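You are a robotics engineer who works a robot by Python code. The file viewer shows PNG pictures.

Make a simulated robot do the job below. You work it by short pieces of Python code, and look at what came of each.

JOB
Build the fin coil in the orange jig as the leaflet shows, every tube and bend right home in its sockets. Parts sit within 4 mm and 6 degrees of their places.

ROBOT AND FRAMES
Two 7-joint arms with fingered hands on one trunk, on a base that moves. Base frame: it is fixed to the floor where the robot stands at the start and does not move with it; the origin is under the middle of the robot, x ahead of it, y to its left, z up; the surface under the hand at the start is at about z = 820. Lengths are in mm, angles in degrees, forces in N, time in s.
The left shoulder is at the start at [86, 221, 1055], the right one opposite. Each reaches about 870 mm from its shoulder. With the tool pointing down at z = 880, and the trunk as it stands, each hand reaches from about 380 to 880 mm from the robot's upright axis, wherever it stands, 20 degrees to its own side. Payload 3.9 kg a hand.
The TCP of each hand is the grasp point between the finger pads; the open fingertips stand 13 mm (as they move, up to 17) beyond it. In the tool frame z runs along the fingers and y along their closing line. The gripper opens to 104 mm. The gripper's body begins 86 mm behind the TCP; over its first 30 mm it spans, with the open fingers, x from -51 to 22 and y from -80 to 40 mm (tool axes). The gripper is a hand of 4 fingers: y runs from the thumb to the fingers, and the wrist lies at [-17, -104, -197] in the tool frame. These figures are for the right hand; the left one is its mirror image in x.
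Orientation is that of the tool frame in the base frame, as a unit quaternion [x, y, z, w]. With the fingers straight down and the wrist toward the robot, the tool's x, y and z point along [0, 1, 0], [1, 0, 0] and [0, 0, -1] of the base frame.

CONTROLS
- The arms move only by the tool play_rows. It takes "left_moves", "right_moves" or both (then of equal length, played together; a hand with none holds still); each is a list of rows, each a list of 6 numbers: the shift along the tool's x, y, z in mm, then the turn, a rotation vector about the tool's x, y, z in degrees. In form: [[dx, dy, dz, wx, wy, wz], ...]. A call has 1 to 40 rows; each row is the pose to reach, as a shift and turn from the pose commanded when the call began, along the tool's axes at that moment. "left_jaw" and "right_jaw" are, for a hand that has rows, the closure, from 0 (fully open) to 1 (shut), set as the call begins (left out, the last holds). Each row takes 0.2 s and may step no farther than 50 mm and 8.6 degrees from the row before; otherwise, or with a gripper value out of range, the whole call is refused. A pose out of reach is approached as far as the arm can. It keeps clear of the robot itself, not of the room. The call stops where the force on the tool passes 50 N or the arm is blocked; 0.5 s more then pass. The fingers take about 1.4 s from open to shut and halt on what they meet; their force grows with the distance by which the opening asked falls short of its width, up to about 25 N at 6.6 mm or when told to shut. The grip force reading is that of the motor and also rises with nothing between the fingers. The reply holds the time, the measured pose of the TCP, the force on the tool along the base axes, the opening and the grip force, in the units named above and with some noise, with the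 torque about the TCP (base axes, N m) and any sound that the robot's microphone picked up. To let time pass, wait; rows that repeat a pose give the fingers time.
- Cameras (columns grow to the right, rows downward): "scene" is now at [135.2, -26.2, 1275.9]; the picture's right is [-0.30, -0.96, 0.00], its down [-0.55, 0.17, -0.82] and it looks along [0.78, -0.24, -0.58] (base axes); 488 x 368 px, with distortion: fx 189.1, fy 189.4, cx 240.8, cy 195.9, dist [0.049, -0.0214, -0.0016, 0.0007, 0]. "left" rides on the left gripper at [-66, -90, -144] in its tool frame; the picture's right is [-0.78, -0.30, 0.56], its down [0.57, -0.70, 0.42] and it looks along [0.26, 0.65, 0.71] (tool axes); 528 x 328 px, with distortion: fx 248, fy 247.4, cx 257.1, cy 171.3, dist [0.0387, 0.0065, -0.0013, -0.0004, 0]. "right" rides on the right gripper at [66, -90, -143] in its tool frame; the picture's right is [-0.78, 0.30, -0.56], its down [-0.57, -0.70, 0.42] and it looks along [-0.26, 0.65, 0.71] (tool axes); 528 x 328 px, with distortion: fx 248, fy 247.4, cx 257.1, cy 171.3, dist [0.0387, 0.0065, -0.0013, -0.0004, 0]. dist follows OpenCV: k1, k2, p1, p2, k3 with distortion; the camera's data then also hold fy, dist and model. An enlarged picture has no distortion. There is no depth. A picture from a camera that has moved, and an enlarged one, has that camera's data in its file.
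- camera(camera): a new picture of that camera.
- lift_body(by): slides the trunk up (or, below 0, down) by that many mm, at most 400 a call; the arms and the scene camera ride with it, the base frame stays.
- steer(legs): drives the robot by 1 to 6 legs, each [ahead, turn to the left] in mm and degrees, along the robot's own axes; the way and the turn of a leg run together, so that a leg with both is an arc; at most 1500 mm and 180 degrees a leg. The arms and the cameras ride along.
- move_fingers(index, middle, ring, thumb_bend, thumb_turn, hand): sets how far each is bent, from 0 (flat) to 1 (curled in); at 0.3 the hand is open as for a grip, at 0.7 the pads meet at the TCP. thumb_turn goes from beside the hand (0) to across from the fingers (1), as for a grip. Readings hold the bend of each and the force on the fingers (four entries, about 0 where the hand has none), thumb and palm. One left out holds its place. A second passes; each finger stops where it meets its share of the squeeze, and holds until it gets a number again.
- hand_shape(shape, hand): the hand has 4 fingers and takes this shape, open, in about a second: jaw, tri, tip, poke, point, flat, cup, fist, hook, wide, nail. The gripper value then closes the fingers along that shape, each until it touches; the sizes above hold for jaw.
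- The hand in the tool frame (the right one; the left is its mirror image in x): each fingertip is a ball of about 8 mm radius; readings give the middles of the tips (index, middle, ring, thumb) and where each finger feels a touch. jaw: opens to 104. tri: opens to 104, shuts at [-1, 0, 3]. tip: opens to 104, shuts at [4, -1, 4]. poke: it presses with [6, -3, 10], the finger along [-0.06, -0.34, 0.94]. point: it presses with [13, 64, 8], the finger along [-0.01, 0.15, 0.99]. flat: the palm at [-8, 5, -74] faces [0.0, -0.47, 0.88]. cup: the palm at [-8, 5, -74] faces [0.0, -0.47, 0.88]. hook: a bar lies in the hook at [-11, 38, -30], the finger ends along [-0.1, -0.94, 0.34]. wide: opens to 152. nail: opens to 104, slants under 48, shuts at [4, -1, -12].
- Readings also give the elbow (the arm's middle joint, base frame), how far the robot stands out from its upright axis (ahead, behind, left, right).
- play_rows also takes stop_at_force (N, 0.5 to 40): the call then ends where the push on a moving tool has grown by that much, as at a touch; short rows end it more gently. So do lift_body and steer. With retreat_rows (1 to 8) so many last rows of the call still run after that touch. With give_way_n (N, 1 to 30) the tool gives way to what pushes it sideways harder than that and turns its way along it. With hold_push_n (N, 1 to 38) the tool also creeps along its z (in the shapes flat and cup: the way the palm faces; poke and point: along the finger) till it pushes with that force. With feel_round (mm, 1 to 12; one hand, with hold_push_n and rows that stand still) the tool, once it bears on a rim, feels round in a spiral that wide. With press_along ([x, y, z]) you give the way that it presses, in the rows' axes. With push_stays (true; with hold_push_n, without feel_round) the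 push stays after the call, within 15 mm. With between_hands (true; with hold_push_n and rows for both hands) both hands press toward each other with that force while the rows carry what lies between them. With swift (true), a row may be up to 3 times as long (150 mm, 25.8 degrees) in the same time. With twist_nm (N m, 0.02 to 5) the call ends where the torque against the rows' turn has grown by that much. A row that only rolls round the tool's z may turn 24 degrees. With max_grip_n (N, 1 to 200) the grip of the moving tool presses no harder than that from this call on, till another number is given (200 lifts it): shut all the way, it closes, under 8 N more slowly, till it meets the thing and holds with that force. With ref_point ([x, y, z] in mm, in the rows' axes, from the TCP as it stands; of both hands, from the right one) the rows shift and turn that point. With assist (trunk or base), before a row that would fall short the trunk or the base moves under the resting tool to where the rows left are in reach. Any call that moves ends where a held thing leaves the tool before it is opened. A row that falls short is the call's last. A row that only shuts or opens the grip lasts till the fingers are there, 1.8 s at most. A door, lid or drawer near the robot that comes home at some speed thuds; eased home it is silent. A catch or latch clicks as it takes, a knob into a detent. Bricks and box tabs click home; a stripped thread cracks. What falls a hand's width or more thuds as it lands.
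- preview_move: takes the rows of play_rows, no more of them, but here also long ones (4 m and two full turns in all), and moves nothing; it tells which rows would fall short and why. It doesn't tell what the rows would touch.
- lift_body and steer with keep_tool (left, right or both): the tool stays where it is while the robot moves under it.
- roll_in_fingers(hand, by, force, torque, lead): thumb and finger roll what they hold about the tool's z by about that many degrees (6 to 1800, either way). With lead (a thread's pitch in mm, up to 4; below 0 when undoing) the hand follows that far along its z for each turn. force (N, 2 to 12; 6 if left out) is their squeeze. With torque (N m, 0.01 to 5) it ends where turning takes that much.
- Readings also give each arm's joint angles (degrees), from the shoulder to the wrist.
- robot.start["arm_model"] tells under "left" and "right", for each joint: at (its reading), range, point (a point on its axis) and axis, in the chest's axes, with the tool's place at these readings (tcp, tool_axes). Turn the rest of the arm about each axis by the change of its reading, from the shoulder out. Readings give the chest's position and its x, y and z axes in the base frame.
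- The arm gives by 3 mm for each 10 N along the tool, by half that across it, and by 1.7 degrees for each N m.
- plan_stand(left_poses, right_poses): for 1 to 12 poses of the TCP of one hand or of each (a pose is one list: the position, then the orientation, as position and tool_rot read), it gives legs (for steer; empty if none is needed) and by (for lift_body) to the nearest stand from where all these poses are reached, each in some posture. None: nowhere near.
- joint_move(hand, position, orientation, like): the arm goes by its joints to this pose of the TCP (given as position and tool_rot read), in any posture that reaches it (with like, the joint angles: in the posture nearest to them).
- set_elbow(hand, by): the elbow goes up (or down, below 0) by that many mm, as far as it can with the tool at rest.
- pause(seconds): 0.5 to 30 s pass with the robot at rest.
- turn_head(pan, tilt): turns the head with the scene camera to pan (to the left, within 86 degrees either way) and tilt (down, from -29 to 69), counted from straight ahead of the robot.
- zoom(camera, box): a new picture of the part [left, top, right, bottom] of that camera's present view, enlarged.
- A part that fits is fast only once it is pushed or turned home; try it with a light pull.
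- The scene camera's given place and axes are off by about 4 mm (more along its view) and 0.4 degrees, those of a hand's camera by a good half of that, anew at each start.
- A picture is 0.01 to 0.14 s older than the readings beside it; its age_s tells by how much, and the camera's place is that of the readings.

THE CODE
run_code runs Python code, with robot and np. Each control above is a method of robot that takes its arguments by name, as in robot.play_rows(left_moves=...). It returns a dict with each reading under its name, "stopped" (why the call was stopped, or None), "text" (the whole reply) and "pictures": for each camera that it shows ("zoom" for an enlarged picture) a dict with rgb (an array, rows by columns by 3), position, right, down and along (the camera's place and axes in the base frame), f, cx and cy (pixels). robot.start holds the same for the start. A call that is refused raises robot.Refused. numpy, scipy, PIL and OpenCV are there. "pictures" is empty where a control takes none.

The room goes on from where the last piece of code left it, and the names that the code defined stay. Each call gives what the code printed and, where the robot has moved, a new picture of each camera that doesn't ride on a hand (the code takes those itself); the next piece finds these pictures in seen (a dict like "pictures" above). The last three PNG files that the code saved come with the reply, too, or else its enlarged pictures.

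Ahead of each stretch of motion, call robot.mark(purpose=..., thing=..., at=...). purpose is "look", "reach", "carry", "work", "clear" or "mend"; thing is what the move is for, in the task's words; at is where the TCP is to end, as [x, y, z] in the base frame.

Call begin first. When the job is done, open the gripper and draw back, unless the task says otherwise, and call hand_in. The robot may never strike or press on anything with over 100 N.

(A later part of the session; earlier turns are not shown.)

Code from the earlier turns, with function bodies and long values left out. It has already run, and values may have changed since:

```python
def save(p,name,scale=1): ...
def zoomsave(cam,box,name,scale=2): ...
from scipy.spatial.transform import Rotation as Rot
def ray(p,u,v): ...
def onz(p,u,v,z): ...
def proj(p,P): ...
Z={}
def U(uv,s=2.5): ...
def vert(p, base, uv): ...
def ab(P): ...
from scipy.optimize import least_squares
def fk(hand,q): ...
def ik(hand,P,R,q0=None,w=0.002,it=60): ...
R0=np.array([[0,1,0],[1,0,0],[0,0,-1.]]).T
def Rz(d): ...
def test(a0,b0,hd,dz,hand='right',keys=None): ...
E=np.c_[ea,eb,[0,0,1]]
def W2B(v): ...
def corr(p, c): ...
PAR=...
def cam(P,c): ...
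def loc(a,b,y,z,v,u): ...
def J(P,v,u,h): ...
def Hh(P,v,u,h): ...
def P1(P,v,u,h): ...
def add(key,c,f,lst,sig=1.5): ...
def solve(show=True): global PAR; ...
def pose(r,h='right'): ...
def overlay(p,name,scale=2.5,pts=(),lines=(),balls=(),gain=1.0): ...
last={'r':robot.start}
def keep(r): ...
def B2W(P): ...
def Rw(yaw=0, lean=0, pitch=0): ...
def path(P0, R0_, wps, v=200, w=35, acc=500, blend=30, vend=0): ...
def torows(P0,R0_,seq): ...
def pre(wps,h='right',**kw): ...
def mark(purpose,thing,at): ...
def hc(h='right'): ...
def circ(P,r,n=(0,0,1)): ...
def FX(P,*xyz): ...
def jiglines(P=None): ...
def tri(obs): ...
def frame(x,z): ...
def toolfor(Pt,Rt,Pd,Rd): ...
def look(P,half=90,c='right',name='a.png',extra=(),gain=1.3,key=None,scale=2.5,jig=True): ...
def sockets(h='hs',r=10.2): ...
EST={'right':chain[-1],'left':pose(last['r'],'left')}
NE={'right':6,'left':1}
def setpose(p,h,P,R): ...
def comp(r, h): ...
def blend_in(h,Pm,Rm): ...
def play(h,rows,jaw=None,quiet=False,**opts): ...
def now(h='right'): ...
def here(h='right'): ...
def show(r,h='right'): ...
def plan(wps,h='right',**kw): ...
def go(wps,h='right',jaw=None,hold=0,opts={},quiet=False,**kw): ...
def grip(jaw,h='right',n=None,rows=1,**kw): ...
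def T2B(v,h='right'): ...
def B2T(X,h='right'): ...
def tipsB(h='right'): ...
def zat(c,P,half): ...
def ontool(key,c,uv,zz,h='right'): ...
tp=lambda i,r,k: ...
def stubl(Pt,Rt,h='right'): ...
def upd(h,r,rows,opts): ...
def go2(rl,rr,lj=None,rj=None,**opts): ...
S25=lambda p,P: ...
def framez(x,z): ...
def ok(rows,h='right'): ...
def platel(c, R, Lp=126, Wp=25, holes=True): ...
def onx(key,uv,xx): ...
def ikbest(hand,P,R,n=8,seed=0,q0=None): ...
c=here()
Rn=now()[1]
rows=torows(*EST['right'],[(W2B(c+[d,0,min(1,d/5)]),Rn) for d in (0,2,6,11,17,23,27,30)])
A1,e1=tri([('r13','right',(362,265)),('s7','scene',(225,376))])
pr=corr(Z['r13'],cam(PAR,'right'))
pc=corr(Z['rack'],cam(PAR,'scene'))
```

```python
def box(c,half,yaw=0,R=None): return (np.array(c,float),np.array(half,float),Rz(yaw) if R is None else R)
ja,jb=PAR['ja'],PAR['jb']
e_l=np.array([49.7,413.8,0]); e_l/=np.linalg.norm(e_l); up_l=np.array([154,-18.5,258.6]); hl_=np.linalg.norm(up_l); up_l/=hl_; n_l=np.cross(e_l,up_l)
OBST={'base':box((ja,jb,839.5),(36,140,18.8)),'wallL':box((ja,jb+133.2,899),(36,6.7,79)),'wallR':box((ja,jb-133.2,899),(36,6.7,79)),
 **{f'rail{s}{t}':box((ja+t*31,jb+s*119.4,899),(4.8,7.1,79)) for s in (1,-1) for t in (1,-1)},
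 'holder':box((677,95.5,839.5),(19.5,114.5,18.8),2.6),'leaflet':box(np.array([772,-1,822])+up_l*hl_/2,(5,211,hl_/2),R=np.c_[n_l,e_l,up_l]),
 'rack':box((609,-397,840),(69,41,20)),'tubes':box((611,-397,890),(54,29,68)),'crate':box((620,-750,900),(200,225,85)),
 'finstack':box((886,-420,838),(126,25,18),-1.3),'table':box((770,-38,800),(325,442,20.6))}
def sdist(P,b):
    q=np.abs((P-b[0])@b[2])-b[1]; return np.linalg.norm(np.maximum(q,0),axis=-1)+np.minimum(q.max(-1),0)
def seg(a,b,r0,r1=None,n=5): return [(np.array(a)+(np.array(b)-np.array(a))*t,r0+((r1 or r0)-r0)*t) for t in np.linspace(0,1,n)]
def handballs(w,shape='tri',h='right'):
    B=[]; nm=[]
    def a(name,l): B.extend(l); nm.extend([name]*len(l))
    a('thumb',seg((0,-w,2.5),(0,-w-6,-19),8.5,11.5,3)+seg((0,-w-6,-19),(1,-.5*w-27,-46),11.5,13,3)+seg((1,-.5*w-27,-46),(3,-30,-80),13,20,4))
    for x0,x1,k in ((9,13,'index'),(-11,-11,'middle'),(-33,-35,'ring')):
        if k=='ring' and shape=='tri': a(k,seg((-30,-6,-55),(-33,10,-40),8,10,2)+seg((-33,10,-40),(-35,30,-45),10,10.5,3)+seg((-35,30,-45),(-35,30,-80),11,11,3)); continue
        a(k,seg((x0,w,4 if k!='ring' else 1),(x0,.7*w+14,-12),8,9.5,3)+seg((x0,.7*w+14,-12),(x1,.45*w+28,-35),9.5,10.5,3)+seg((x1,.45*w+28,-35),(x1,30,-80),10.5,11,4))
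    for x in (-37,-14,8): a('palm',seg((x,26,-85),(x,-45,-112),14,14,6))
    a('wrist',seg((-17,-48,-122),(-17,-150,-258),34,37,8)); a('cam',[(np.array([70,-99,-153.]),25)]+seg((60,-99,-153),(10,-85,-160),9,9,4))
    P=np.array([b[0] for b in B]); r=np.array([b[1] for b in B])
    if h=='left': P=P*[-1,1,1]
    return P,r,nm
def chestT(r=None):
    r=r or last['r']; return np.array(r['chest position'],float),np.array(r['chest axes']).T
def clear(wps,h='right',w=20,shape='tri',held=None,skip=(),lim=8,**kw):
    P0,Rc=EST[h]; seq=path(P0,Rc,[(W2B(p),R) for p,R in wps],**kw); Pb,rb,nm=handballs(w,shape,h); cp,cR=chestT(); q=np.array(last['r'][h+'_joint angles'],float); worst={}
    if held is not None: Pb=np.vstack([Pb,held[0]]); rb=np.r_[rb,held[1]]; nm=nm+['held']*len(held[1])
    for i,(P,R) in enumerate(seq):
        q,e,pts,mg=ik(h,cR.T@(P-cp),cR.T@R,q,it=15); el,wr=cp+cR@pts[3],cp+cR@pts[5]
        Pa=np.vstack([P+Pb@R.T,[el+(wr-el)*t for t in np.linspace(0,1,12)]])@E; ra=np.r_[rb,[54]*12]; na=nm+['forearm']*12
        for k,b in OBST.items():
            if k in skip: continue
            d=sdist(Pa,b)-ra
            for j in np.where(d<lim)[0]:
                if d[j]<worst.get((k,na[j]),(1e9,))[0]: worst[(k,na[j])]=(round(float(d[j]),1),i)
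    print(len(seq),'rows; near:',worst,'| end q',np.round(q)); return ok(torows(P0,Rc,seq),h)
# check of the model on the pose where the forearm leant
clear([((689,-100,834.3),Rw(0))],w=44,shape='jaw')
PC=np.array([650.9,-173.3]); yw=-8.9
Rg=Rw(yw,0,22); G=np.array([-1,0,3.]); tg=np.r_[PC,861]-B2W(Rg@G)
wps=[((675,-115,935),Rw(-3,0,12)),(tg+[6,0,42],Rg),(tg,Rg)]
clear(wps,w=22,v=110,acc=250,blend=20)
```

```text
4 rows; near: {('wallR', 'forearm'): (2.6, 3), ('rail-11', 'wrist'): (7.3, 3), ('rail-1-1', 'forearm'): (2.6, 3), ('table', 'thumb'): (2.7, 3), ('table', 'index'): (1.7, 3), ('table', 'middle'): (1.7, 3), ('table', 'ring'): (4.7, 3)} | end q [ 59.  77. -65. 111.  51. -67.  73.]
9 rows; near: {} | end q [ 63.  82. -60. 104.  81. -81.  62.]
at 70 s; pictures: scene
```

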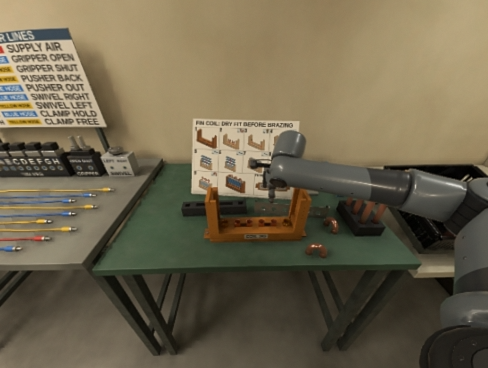

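```python
import inspect
def clear(wps,h='right',w=20,shape='tri',held=None,skip=(),lim=8,**kw):
    P0,Rc=EST[h]; seq=path(P0,Rc,[(W2B(p),R) for p,R in wps],**kw); Pb,rb,nm=handballs(w,shape,h); cp,cR=chestT(); q=np.array(last['r'][h+'_joint angles'],float); worst={}
    if held is not None: Pb=np.vstack([Pb,held[0]]); rb=np.r_[rb,held[1]]; nm=nm+['held']*len(held[1])
    for i,(P,R) in enumerate(seq):
        q,e,pts,mg=ik(h,cR.T@(P-cp),cR.T@R,q,it=15); el,wr=cp+cR@pts[3],cp+cR@pts[5]
        Pa=np.vstack([P+Pb@R.T,[el+(wr-el)*t for t in np.linspace(0,1,12)]])@E; ra=np.r_[rb,[60]*12]; na=nm+['forearm']*12
        for k,b in OBST.items():
            if k in skip: continue
            d=sdist(Pa,b)-ra
            for j in np.where(d<lim)[0]:
                if d[j]<worst.get((k,na[j]),(1e9,))[0]: worst[(k,na[j])]=(round(float(d[j]),1),i)
    print(len(seq),'rows; near:',worst,'| end q',np.round(q)); return ok(torows(P0,Rc,seq),h)
mark('mend','lower end plate',tg)
r=keep(robot.hand_shape(shape='tri',hand='right'))
wps=[((675,-115,935),Rw(-3,0,12)),(tg+[4,0,45],Rg),(tg,Rg)]
r=go(wps,v=90,acc=200,blend=20,jaw=0.72)
r=grip(1.0,n=7,rows=3)
Z['s8']=zat('scene',W2B([655,-170,845]),52); overlay(Z['s8'],'b.png',2,gain=1.4)
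Z['r14']=zat('right',T2B((30,0,10)),150); save(Z['r14'],'a.png',2)
```

```text
t 74.0 stop None | est [ 652.06 -172.33  863.87] meas [ 651.91 -172.97  864.2 ] rot [21.7  1.7  8.8] | F [0.17 0.15 1.1 ] T [ 0.01 -0.01  0.  ] | w 28.0 ff [0.0, 0.1, 0.1, 0.0, 0.0, 0.0]
   tips [[8.1, 21.6, 4.1], [-10.9, 22.2, 5.0], [-30.6, -7.2, -54.4], [-0.4, -23.3, 3.1]] touch None q [61.5, 82.5, -58.8, 104.7, 80.3, -80.1, 62.4] elbow [ 342.35 -398.34 1085.1 ] chest z 1050.4
t 75.9 stop None | est [ 652.26 -172.4   864.02] meas [ 652.39 -172.83  864.6 ] rot [21.74  1.7   8.84] | F [ 0.15 -0.09  0.28] T [ 0.01 -0.05 -0.01] | w 0.0 ff [5.3, 1.2, 0.0, 0.0, 6.2, 0.0]
   tips [[7.5, 3.5, 3.9], [-11.6, 4.8, 2.5], [-30.1, -7.9, -60.0], [-0.1, -10.9, 2.5]] touch [[7.1, -1.4, 5.9], [-10.5, -1.0, 5.7], None, [-0.1, -5.2, 1.0]] q [61.7, 82.2, -58.7, 104.2, 80.6, -80.5, 62.1] elbow [ 343.7  -397.96 1082.4 ] chest z 1050.4
at 76 s; pictures: scene, b.png, a.png
```

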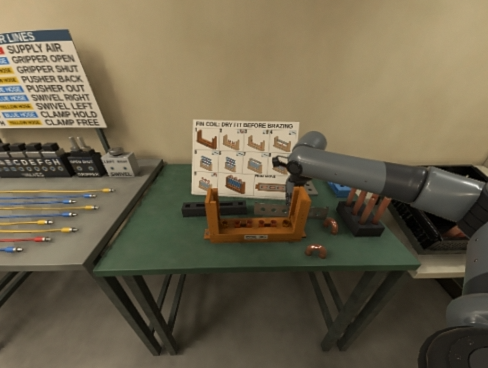

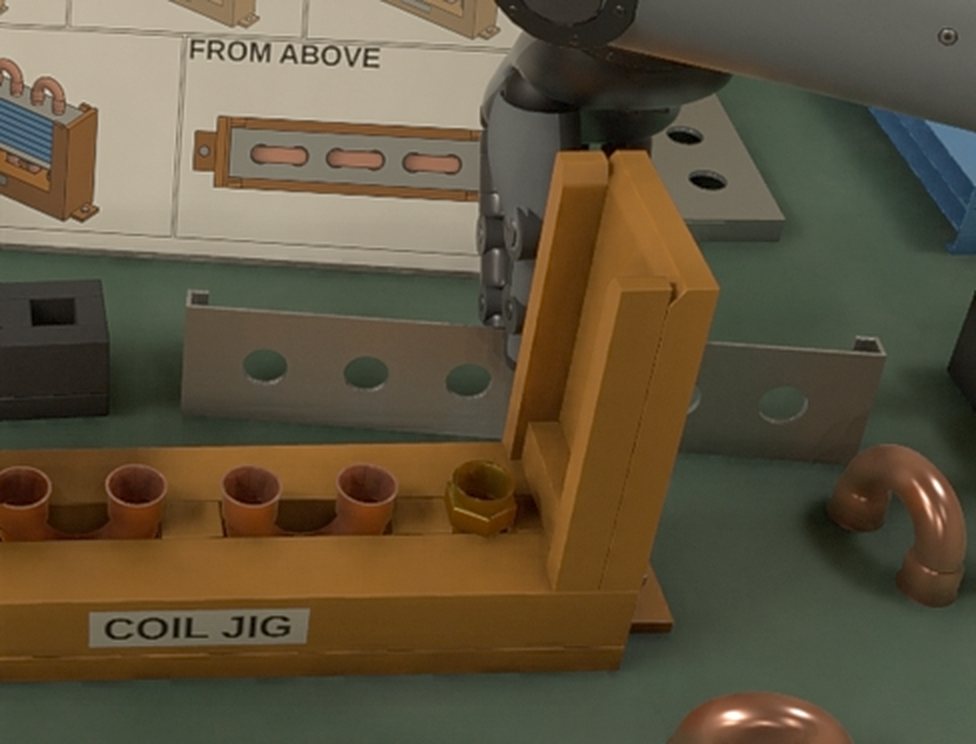

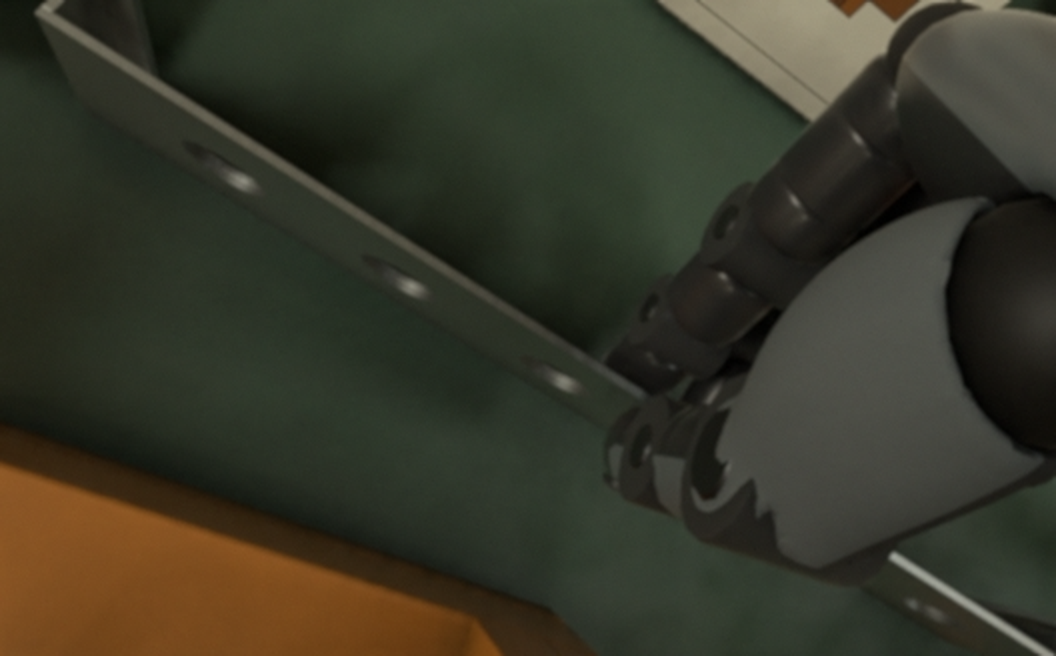

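```python
c=here(); Rn=now()[1]
heldP=np.array([[x,-3+y,z] for x in np.linspace(-124,124,21) for y,z in ((0,0),(0,20),(0,43),(10,43),(-14,43))],float); held=(heldP,np.full(len(heldP),2.))
wps=[(c+[8,0,90],Rn),((655,-150,1055),Rw(-6,0,22)),((540,150,1050),Rw(0,0,25)),((515,235,985),Rw(0,0,32)),((510,235,885),Rw(0,0,42))]
kw=dict(v=170,acc=200,blend=[30,50,60,40])
if clear(wps,w=8,held=held,**kw):
    mark('mend','lower end plate',wps[-1][0])
    r=go(wps,opts=dict(max_grip_n=12),hold=2,**kw)
    Z['s9']=zat('scene',T2B((0,0,20)),70); overlay(Z['s9'],'b.png',2.5,gain=1.4)
    Z['r15']=zat('right',T2B((50,0,20)),180); save(Z['r15'],'a.png',2.5)
```

```text
25 rows; near: {('table', 'held'): (2.8, 0)} | end q [ 87.  22. -65.  72.  91. -98.  83.]
t 81.5 stop None | est [510.38 234.91 885.09] meas [510.11 234.12 885.8 ] rot [41.84 -0.01  0.05] | F [-0.35 -0.14 -1.26] T [-0.   -0.03  0.01] | w 0.0 ff [6.7, 4.2, 0.0, 0.0, 9.9, 0.1]
   tips [[7.5, 3.5, 3.9], [-11.6, 4.8, 2.5], [-29.0, -4.1, -63.5], [-0.3, -8.9, 2.7]] touch [[7.2, -0.7, 4.0], [-10.9, -1.2, 4.1], None, [-0.3, -2.0, 2.4]] q [90.9, 24.0, -70.2, 72.4, 96.6, -94.2, 82.5] elbow [ 427.81 -107.43 1083.4 ] chest z 1047.9
at 82 s; pictures: scene, b.png, a.png
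```

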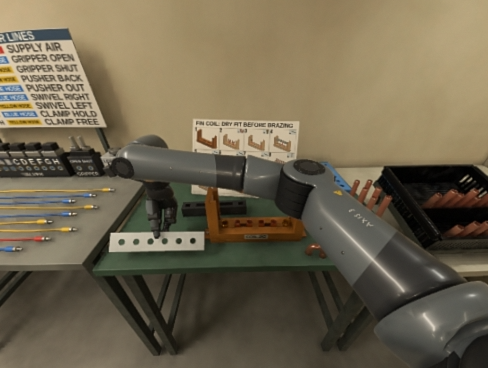

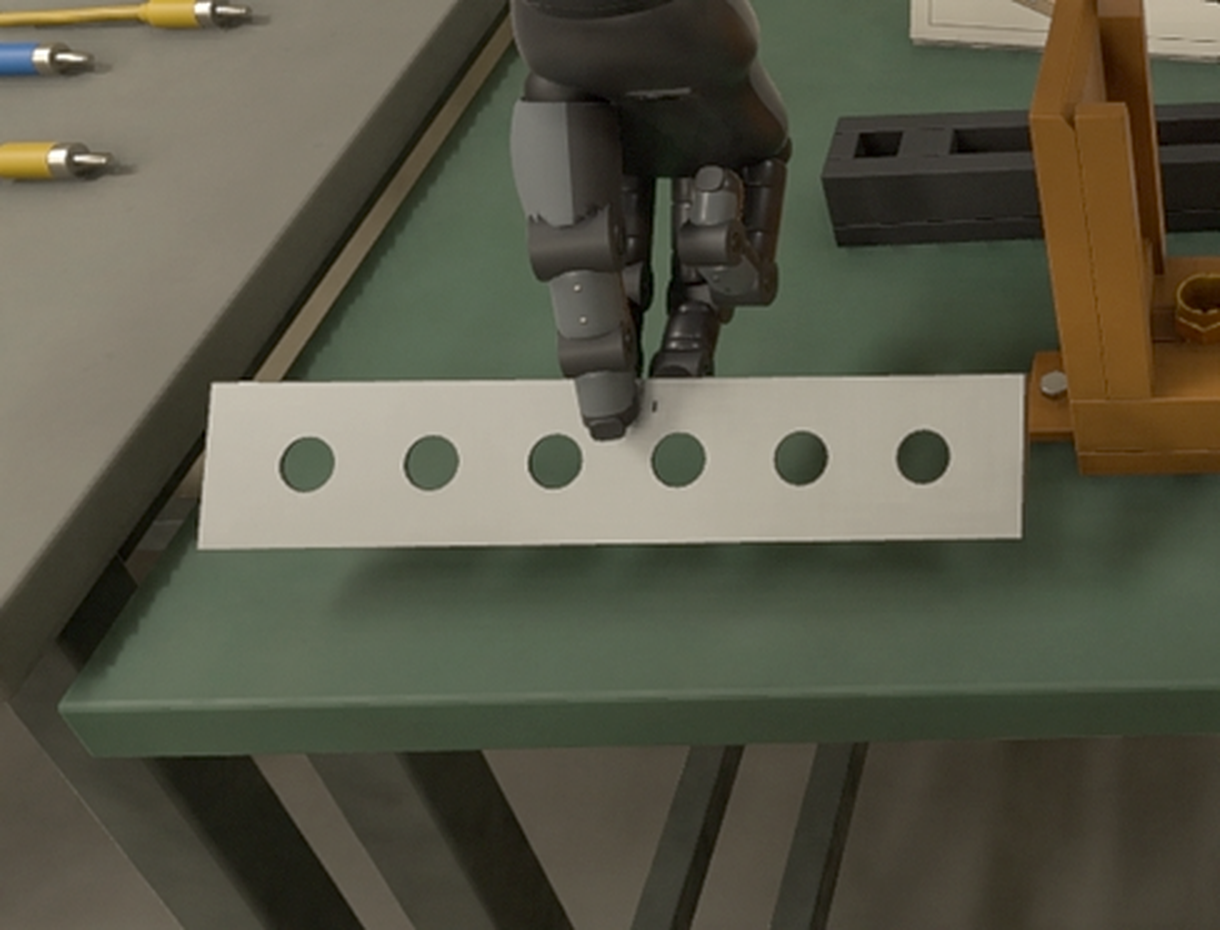

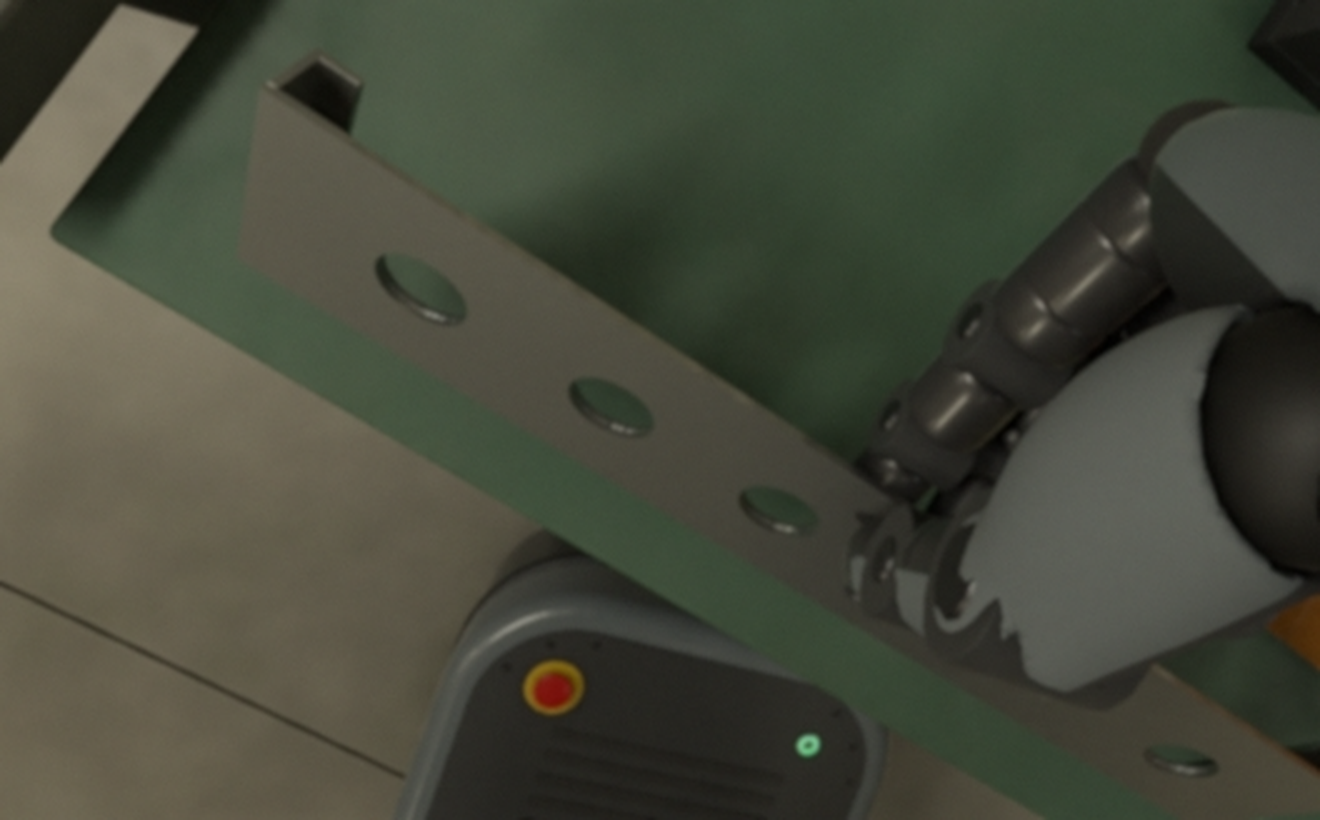

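```python
def fitrigid(obs,c0,R0_):
    cs={k:corr(Z[k],cam(PAR,c)) for k,c,_,_ in obs}
    def res(x):
        R=Rot.from_rotvec(x[3:],degrees=True).as_matrix()@R0_
        return np.concatenate([(proj(cs[k],c0+x[:3]+R@np.array(pt,float))[0]-U(uv))*2.5 for k,c,uv,pt in obs])
    s=least_squares(res,np.zeros(6)); print('rms px',np.sqrt((s.fun**2).mean()))
    return c0+s.x[:3],Rot.from_rotvec(s.x[3:],degrees=True).as_matrix()@R0_
obs=[('s9','scene',(213,383),(126,25,0)),('s9','scene',(1024,374),(-126,25,0)),('s9','scene',(198,549),(126,-25,0)),('s9','scene',(1021,538),(-126,-25,0)),
 ('r15','right',(263,88),(126,25,0)),('r15','right',(238,257),(126,-25,0)),('r15','right',(421,289),(95,0,0)),('r15','right',(611,407),(57,0,0)),('r15','right',(779,510),(19,0,0)),('r15','right',(1181,761),(-95,0,0))]
cP,RP=fitrigid(obs,T2B((0,0,20)),Rw(0,0,-50))
print(B2W(cP),Rot.from_matrix((E@R0).T@RP).as_euler('xyz',degrees=True))
for pt in ((126,-25,11.5),(-126,-25,11.5),(126,25,11.5)): print(B2W(cP+RP@np.array(pt)))
pr=corr(Z['r15'],cam(PAR,'right'))
for zz in (200,280): print(zz,[onz(pr,*U(uv),zz)[:2] for uv in ((398,800),(450,660),(570,555),(700,620),(820,688),(885,750))])
print('table corner',B2W(onz(pr,*U((52,232)),820.7)),B2W(onz(pr,*U((1040,820)),820.7)))
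```

```text
rms px 1.2015683492940348
[495.42 233.8  872.69] [-46.     0.97  -0.42]
[485.41 360.15 848.85]
[487.24 108.19 844.59]
[520.15 359.79 884.81]
200 [array([-26.14, 212.31]), array([115.43, 210.87]), array([238.98, 143.88]), array([210.33,  10.89]), array([ 173.61, -125.44]), array([ 126.34, -214.41])]
280 [array([ 32.94, 205.83]), array([161.15, 204.53]), array([273.05, 143.85]), array([247.11,  23.4 ]), array([ 213.85, -100.07]), array([ 171.04, -180.66])]
table corner [449.68 401.34 820.7 ] [447.31 120.47 820.7 ]
at 82 s; pictures: none, as the robot has not moved
```

```python
Pt=B2T(cP+RP@np.array([0,-25,11.5])); Rt=now()[1].T@RP
w1=toolfor(Pt,Rt,W2B([486,234,826]),Rw(0,0,-35)); w2=toolfor(Pt,Rt,W2B([486,234,819.5]),Rw(0,0,-35)); print(w2[0])
if clear([w1,w2],w=22,lim=10,v=40,w_=None) if False else clear([w1,w2],w=22,lim=10):
    mark('mend','lower end plate',w2[0])
    r=go([w1,w2],v=30,w=14,blend=2,opts=dict(stop_at_force=2.5))
```

```text
[516.93 235.21 852.56]
4 rows; near: {('table', 'index'): (3.9, 3), ('table', 'middle'): (4.2, 3)} | end q [ 89.  15. -69.  54. 101. -98.  72.]
t 83.3 stop None | est [517.54 235.36 852.38] meas [518.24 236.21 852.2 ] rot [52.86 -0.77  0.72] | F [-0.22  0.04 -0.4 ] T [-0.03 -0.01  0.  ] | w 0.0 ff [6.6, 4.1, 0.1, 0.1, 10.1, 0.0]
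   tips [[7.5, 3.5, 3.9], [-11.6, 4.8, 2.5], [-30.0, -4.5, -65.5], [-0.3, -8.9, 2.7]] touch [[6.6, -0.8, 3.6], [-11.0, -0.9, 2.6], None, [-0.1, -2.7, 3.5]] q [88.4, 15.6, -68.7, 54.1, 100.9, -98.0, 72.6] elbow [ 412.57  -74.01 1062.4 ] chest z 1047.9
at 83 s; pictures: scene
```

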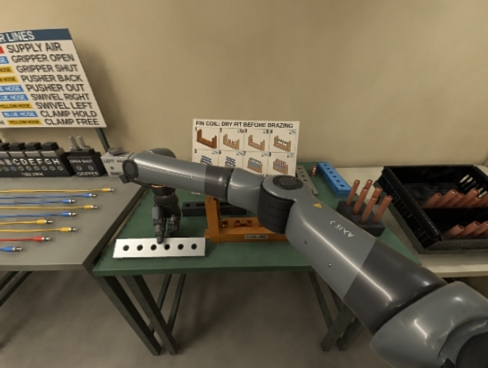

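```python
c=here(); Rn=now()[1]
mark('mend','lower end plate',c+[24,0,3])
rows=torows(*EST['right'],[(W2B(c+[d,0,d/8]),Rn) for d in (1,5,12,19,24)])
r=play('right',rows,jaw=0.75)
Z['s10']=zat('scene',T2B((0,0,20)),70); overlay(Z['s10'],'b.png',2.5,gain=1.4)
Z['r16']=zat('right',T2B((40,0,20)),150); save(Z['r16'],'a.png',2.5)
```

```text
t 84.7 stop None | est [541.4  235.34 855.61] meas [540.16 235.12 856.  ] rot [52.92 -0.72  0.71] | F [-0.34  0.84  1.1 ] T [ 0.01 -0.02  0.01] | w 27.2 ff [0.0, 0.1, 0.0, 0.0, 0.0, 0.0]
   tips [[9.7, 21.2, 4.1], [-10.8, 20.7, 4.2], [-30.1, -6.9, -55.1], [0.2, -20.3, 1.8]] touch None q [90.7, 10.0, -68.3, 40.7, 99.7, -99.5, 65.3] elbow [ 401.23  -43.02 1062.9 ] chest z 1047.9
at 85 s; pictures: scene, b.png, a.png
```

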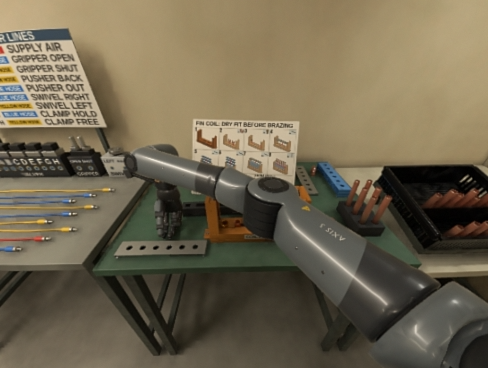

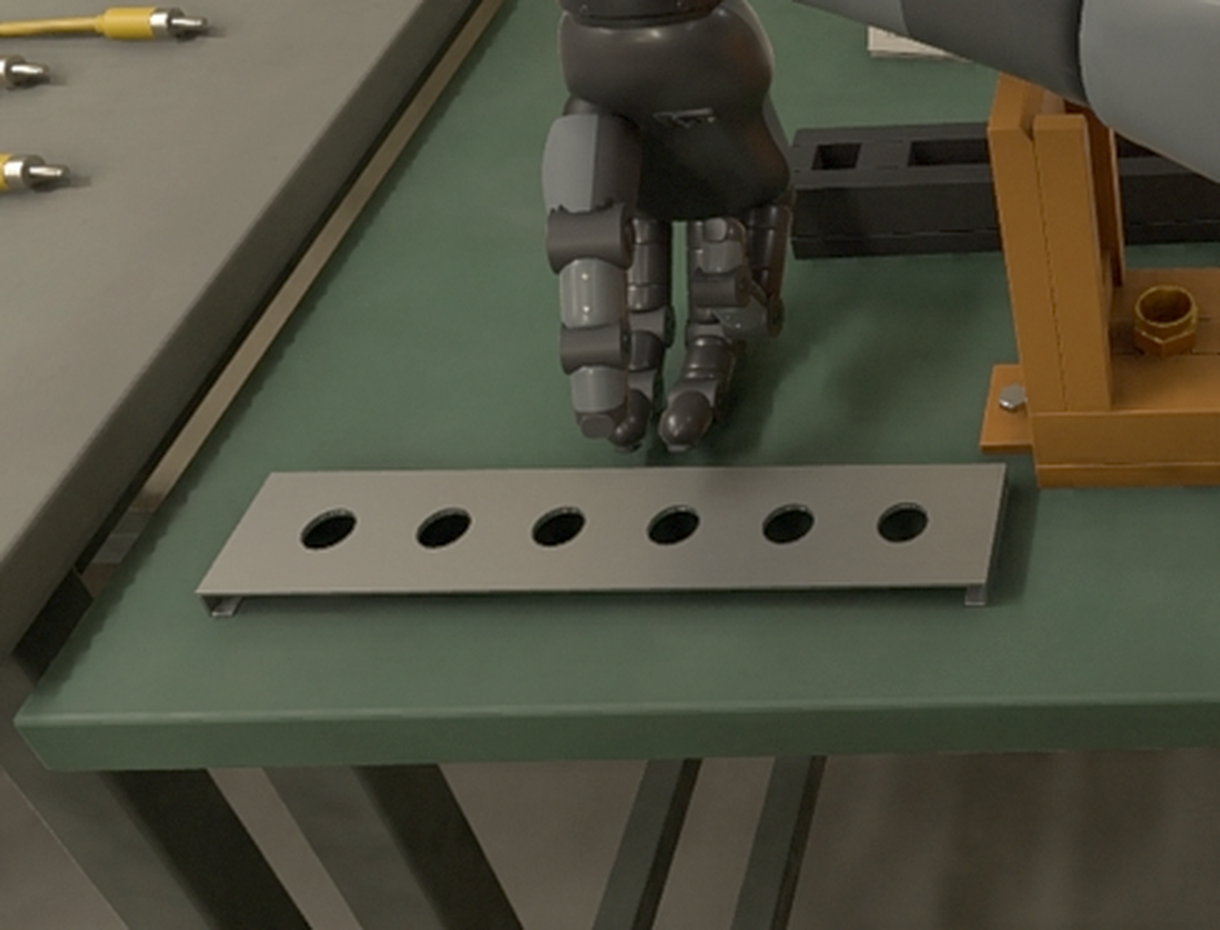

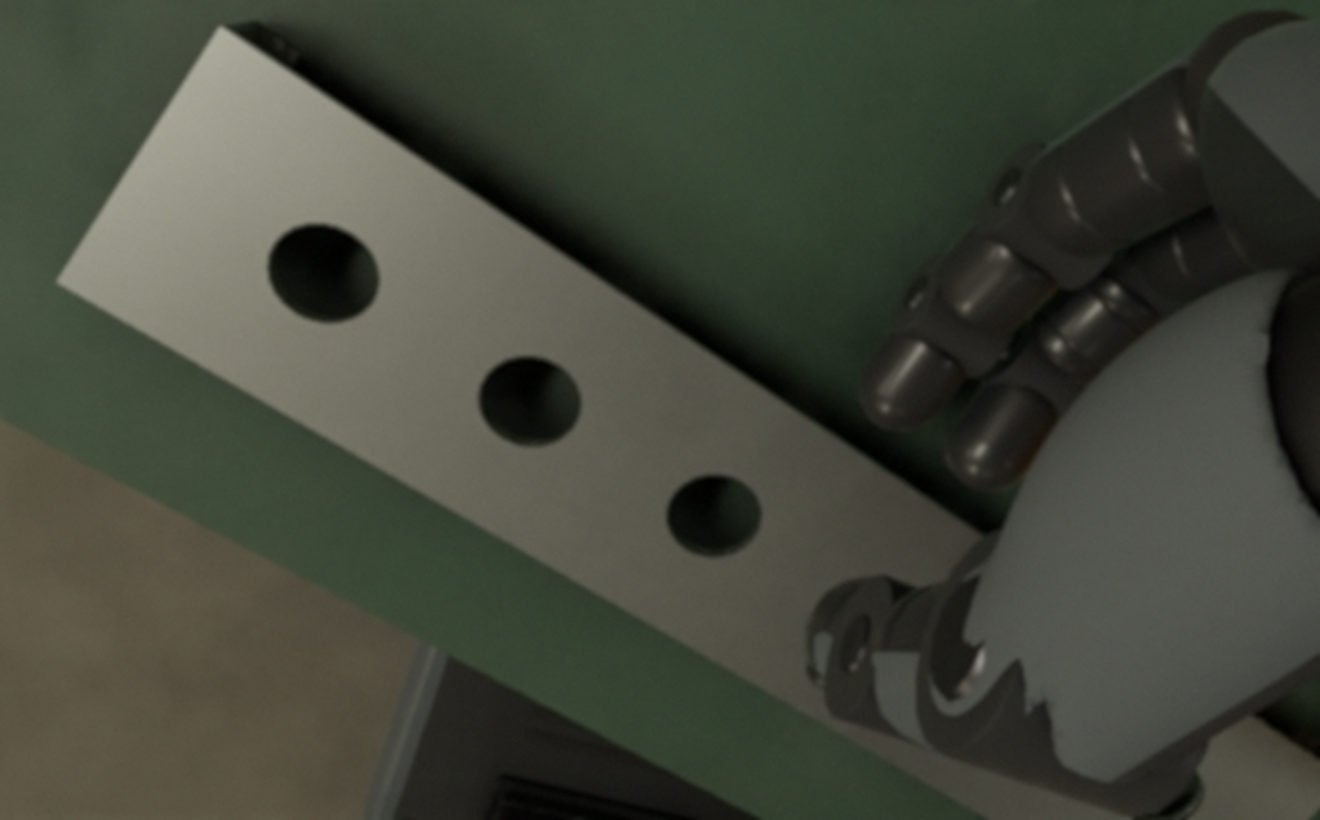

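```python
obs=[('s10','scene',(272,473),(126,25,0)),('s10','scene',(1005,464),(-126,25,0)),('s10','scene',(197,593),(126,-25,0)),('s10','scene',(986,583),(-126,-25,0)),('s10','scene',(213,616),(126,-25,11.5)),('s10','scene',(984,605),(-126,-25,11.5)),
 ('r16','right',(221,26),(126,25,0)),('r16','right',(56,281),(126,-25,0)),('r16','right',(323,273),(95,0,0)),('r16','right',(530,401),(57,0,0)),('r16','right',(714,515),(19,0,0))]
cP,RP=fitrigid(obs,W2B([511,234,832]),Rw(0))
eul=Rot.from_matrix((E@R0).T@RP).as_euler('xyz',degrees=True); pcw=B2W(cP); print(pcw,eul)
yw=-eul[2]; Rg=Rw(yw,0,-1.4); c=here()
tg=np.array([pcw[0],pcw[1]+0.3,834.8])
wps=[(c+[-8,0,28],Rw(0,0,44)),(tg+[3,0,50],Rw(yw,0,12)),(tg+[0,0,22],Rg),(tg,Rg)]
kw=dict(v=70,w=30,acc=200,blend=10)
if clear(wps,w=41,**kw):
    mark('reach','lower end plate',tg)
    r=go(wps,jaw=0.37,**kw)
    r=grip(1.0,n=4,rows=3)
    ex=platel(cP,RP); z=zat('right',T2B((25,0,5)),120); overlay(corr(z,cam(PAR,'right')),'a.png',lines=ex,balls=[(t,7.3) for t in tipsB()],gain=1.4)
```

```text
rms px 1.4297692380849605
[509.92 234.78 830.91] [ 0.3  -0.09  0.56]
Traceback (most recent call last):
  File "code60", line 10, in <module>
    if clear(wps,w=41,**kw):
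       ~~~~~^^^^^^^^^^^^^^^
TypeError: clear() got multiple values for keyword argument 'w'
at 85 s; pictures: none, as the robot has not moved
```

```python
_clear=clear
def clear(wps,h='right',hw=20,**kw):
    pw=kw.pop('w',None); global path
    if pw is None: return _clear(wps,h,w=hw,**kw)
    p0=path; path=lambda *a,**k: p0(*a,w=pw,**k)
    try: return _clear(wps,h,w=hw,**kw)
    finally: path=p0
tg=np.array([pcw[0],pcw[1]+0.3,834.2])
wps=[(c+[-8,0,28],Rw(0,0,44)),(tg+[3,0,50],Rw(yw,0,12)),(tg+[0,0,22],Rg),(tg,Rg)]
if clear(wps,hw=41,**kw):
    mark('reach','lower end plate',tg)
    r=go(wps,jaw=0.37,**kw)
    r=grip(1.0,n=4,rows=3)
    ex=platel(cP,RP); z=zat('right',T2B((25,0,5)),120); overlay(corr(z,cam(PAR,'right')),'a.png',lines=ex,balls=[(t,7.3) for t in tipsB()],gain=1.4)
```

```text
13 rows; near: {('table', 'index'): (-4.0, 0), ('table', 'middle'): (-3.7, 0), ('table', 'thumb'): (1.6, 12)} | end q [ 94.  28. -90. 103.  57. -87. 115.]
t 87.8 stop None | est [509.33 235.23 834.33] meas [509.42 235.07 835.5 ] rot [-1.35 -0.04  0.55] | F [ 0.92  0.78 -0.1 ] T [-0.01 -0.   -0.02] | w 63.1 ff [0.0, 0.0, 0.0, 0.1, 0.1, 0.0]
   tips [[10.4, 40.1, 3.4], [-11.1, 40.0, 3.7], [-30.2, -7.3, -54.0], [-0.3, -42.1, 3.2]] touch None q [94.9, 28.6, -90.8, 103.7, 58.1, -86.8, 115.5] elbow [ 429.29 -125.19 1100.1 ] chest z 1046.5
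t 89.5 stop None | est [509.07 235.37 834.29] meas [509.59 235.22 835.3 ] rot [-1.29 -0.08  0.48] | F [0.1  0.13 0.1 ] T [ 0.   -0.01 -0.01] | w 46.4 ff [2.4, 2.0, 0.0, 0.0, 4.1, 0.0]
   tips [[9.6, 30.2, 4.7], [-10.2, 31.3, 4.2], [-29.8, -6.1, -59.9], [-0.6, -32.2, 2.8]] touch [[10.0, 24.1, 4.1], [-10.4, 23.9, 4.1], None, [-0.7, -26.1, 3.3]] q [94.9, 28.6, -90.8, 103.6, 58.1, -86.7, 115.4] elbow [ 429.29 -125.19 1100.1 ] chest z 1046.5
at 90 s; pictures: scene, a.png
```

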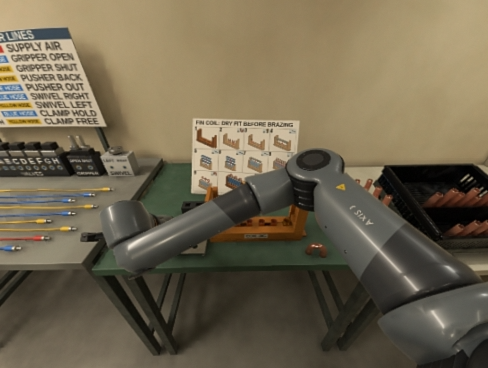

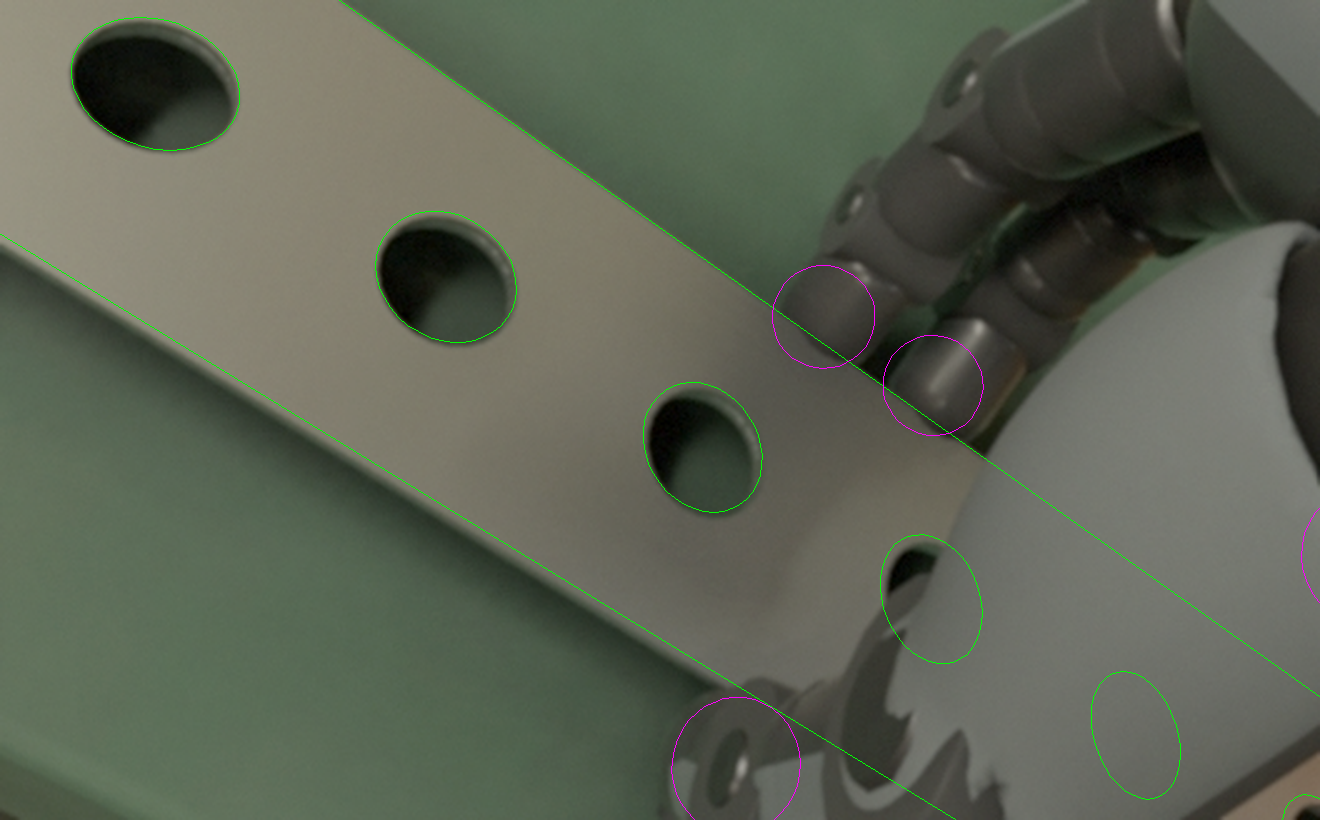

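```python
PtP=B2T(cP); RtP=now()[1].T@RP; print(PtP)
c=here(); mark('carry','lower end plate',(567,-42,1010))
r=go([(c+[0,0,18],now()[1])],v=40,acc=100,hold=3,opts=dict(max_grip_n=6.5))
def inhand(): return T2B(PtP),now()[1]@RtP
ex=platel(*inhand()); Z['r17']=z=zat('right',T2B((55,0,5)),165); overlay(corr(z,cam(PAR,'right')),'a.png',lines=ex,gain=1.4)
```

```text
[-0.58  0.78  3.4 ]
t 91.2 stop None | est [509.42 235.67 851.88] meas [509.64 235.76 851.3 ] rot [-1.25 -0.1   0.45] | F [-0.01  0.13 -1.76] T [ 0.   -0.01  0.01] | w 45.5 ff [2.8, 3.0, 0.0, 0.0, 6.0, 0.1]
   tips [[10.0, 31.2, 3.9], [-10.2, 31.3, 4.2], [-30.1, -5.2, -64.0], [-0.6, -32.2, 2.8]] touch [[9.9, 25.2, 4.3], [-10.6, 25.1, 4.5], None, [-0.5, -25.4, 3.2]] q [95.9, 29.2, -89.7, 103.9, 59.4, -87.4, 114.6] elbow [ 429.02 -128.28 1111.2 ] chest z 1050.3
at 91 s; pictures: scene, a.png
```

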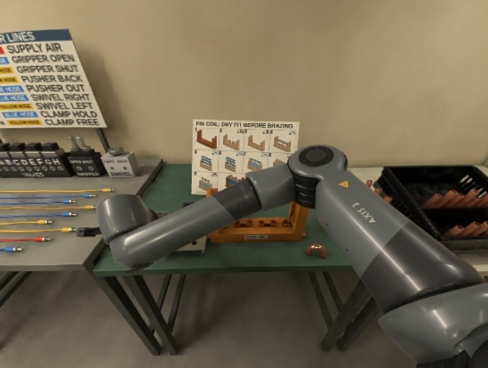

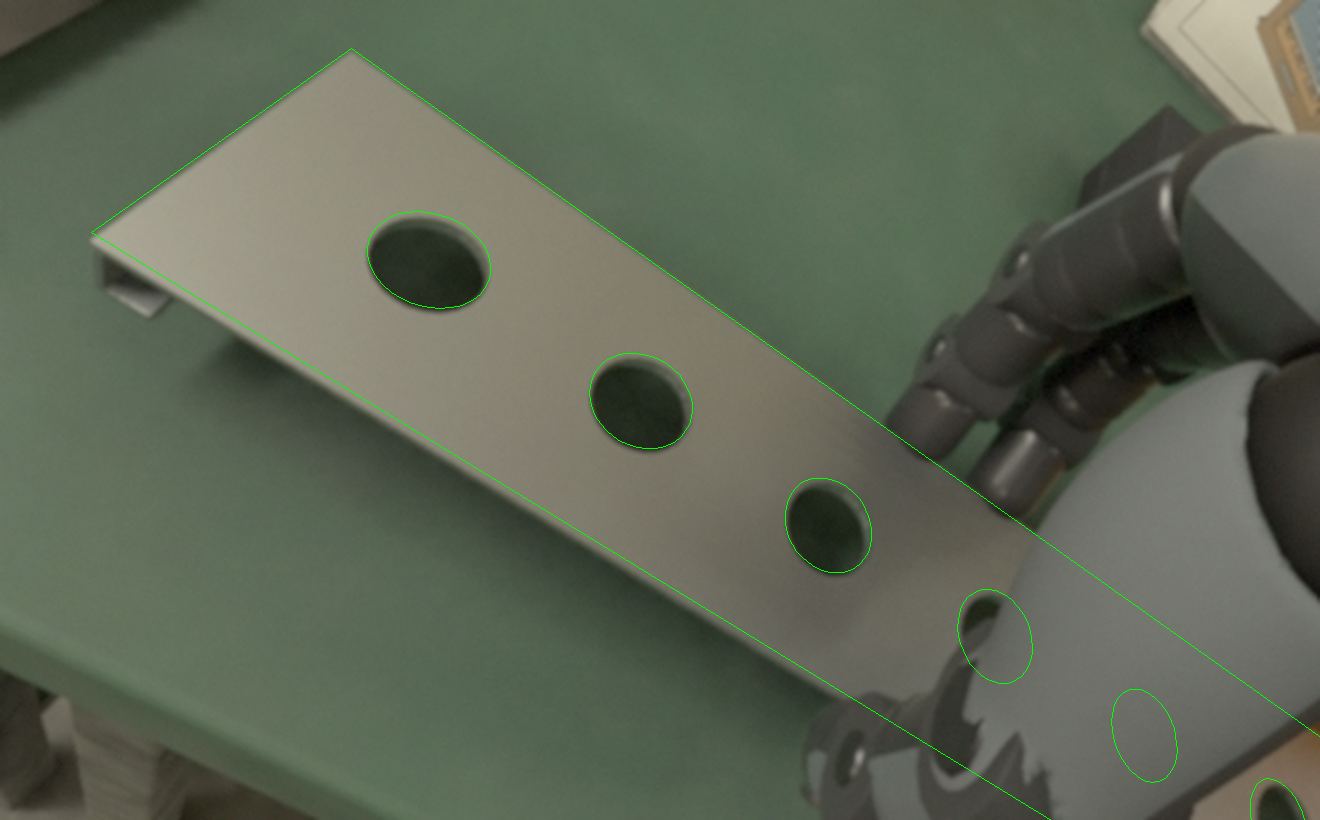

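```python
c=here(); Rd=Rw(PAR['jy'])
hv=toolfor(PtP,RtP,J(PAR,0,0,'H2+18'),Rd)
heldP=np.array([PtP+[x,y,z] for x in np.linspace(-124,124,21) for y,z in ((-23,2),(23,2),(-23,9.5),(23,9.5))],float); held=(heldP,np.full(len(heldP),2.))
wps=[((c[0]+5,c[1],1015),now()[1]),((hv[0][0],hv[0][1],1018),hv[1]),hv]
kw=dict(v=130,acc=160,blend=[50,15])
if clear(wps,hw=32,held=held,lim=6,**kw):
    r=go(wps,**kw)
    ex=platel(*inhand())
    look(T2B((70,0,15)),150,key='r18',extra=ex); look(J(PAR,0,0,'H2'),62,c='scene',key='s11',name='b.png',extra=ex)
```

```text
21 rows; near: {} | end q [ 92.  87. -73. 134.  72. -83.  85.]
t 95.7 stop None | est [565.95 -41.95 999.2 ] meas [566.4  -42.17 999.6 ] rot [-1.66  0.06  0.14] | F [-0.55 -0.99 -1.2 ] T [ 0.02 -0.04 -0.01] | w 45.3 ff [2.8, 2.9, 0.0, 0.0, 5.8, 0.1]
   tips [[10.0, 31.2, 3.9], [-10.2, 31.3, 4.2], [-30.1, -5.2, -64.0], [-0.6, -32.2, 2.8]] touch [[10.3, 24.4, 3.7], [-10.7, 24.7, 4.4], None, [0.4, -25.4, 3.0]] q [92.6, 87.4, -73.1, 134.1, 72.6, -83.1, 85.7] elbow [ 332.55 -387.91 1161.1 ] chest z 1047.5
at 96 s; pictures: scene, a.png, b.png
```

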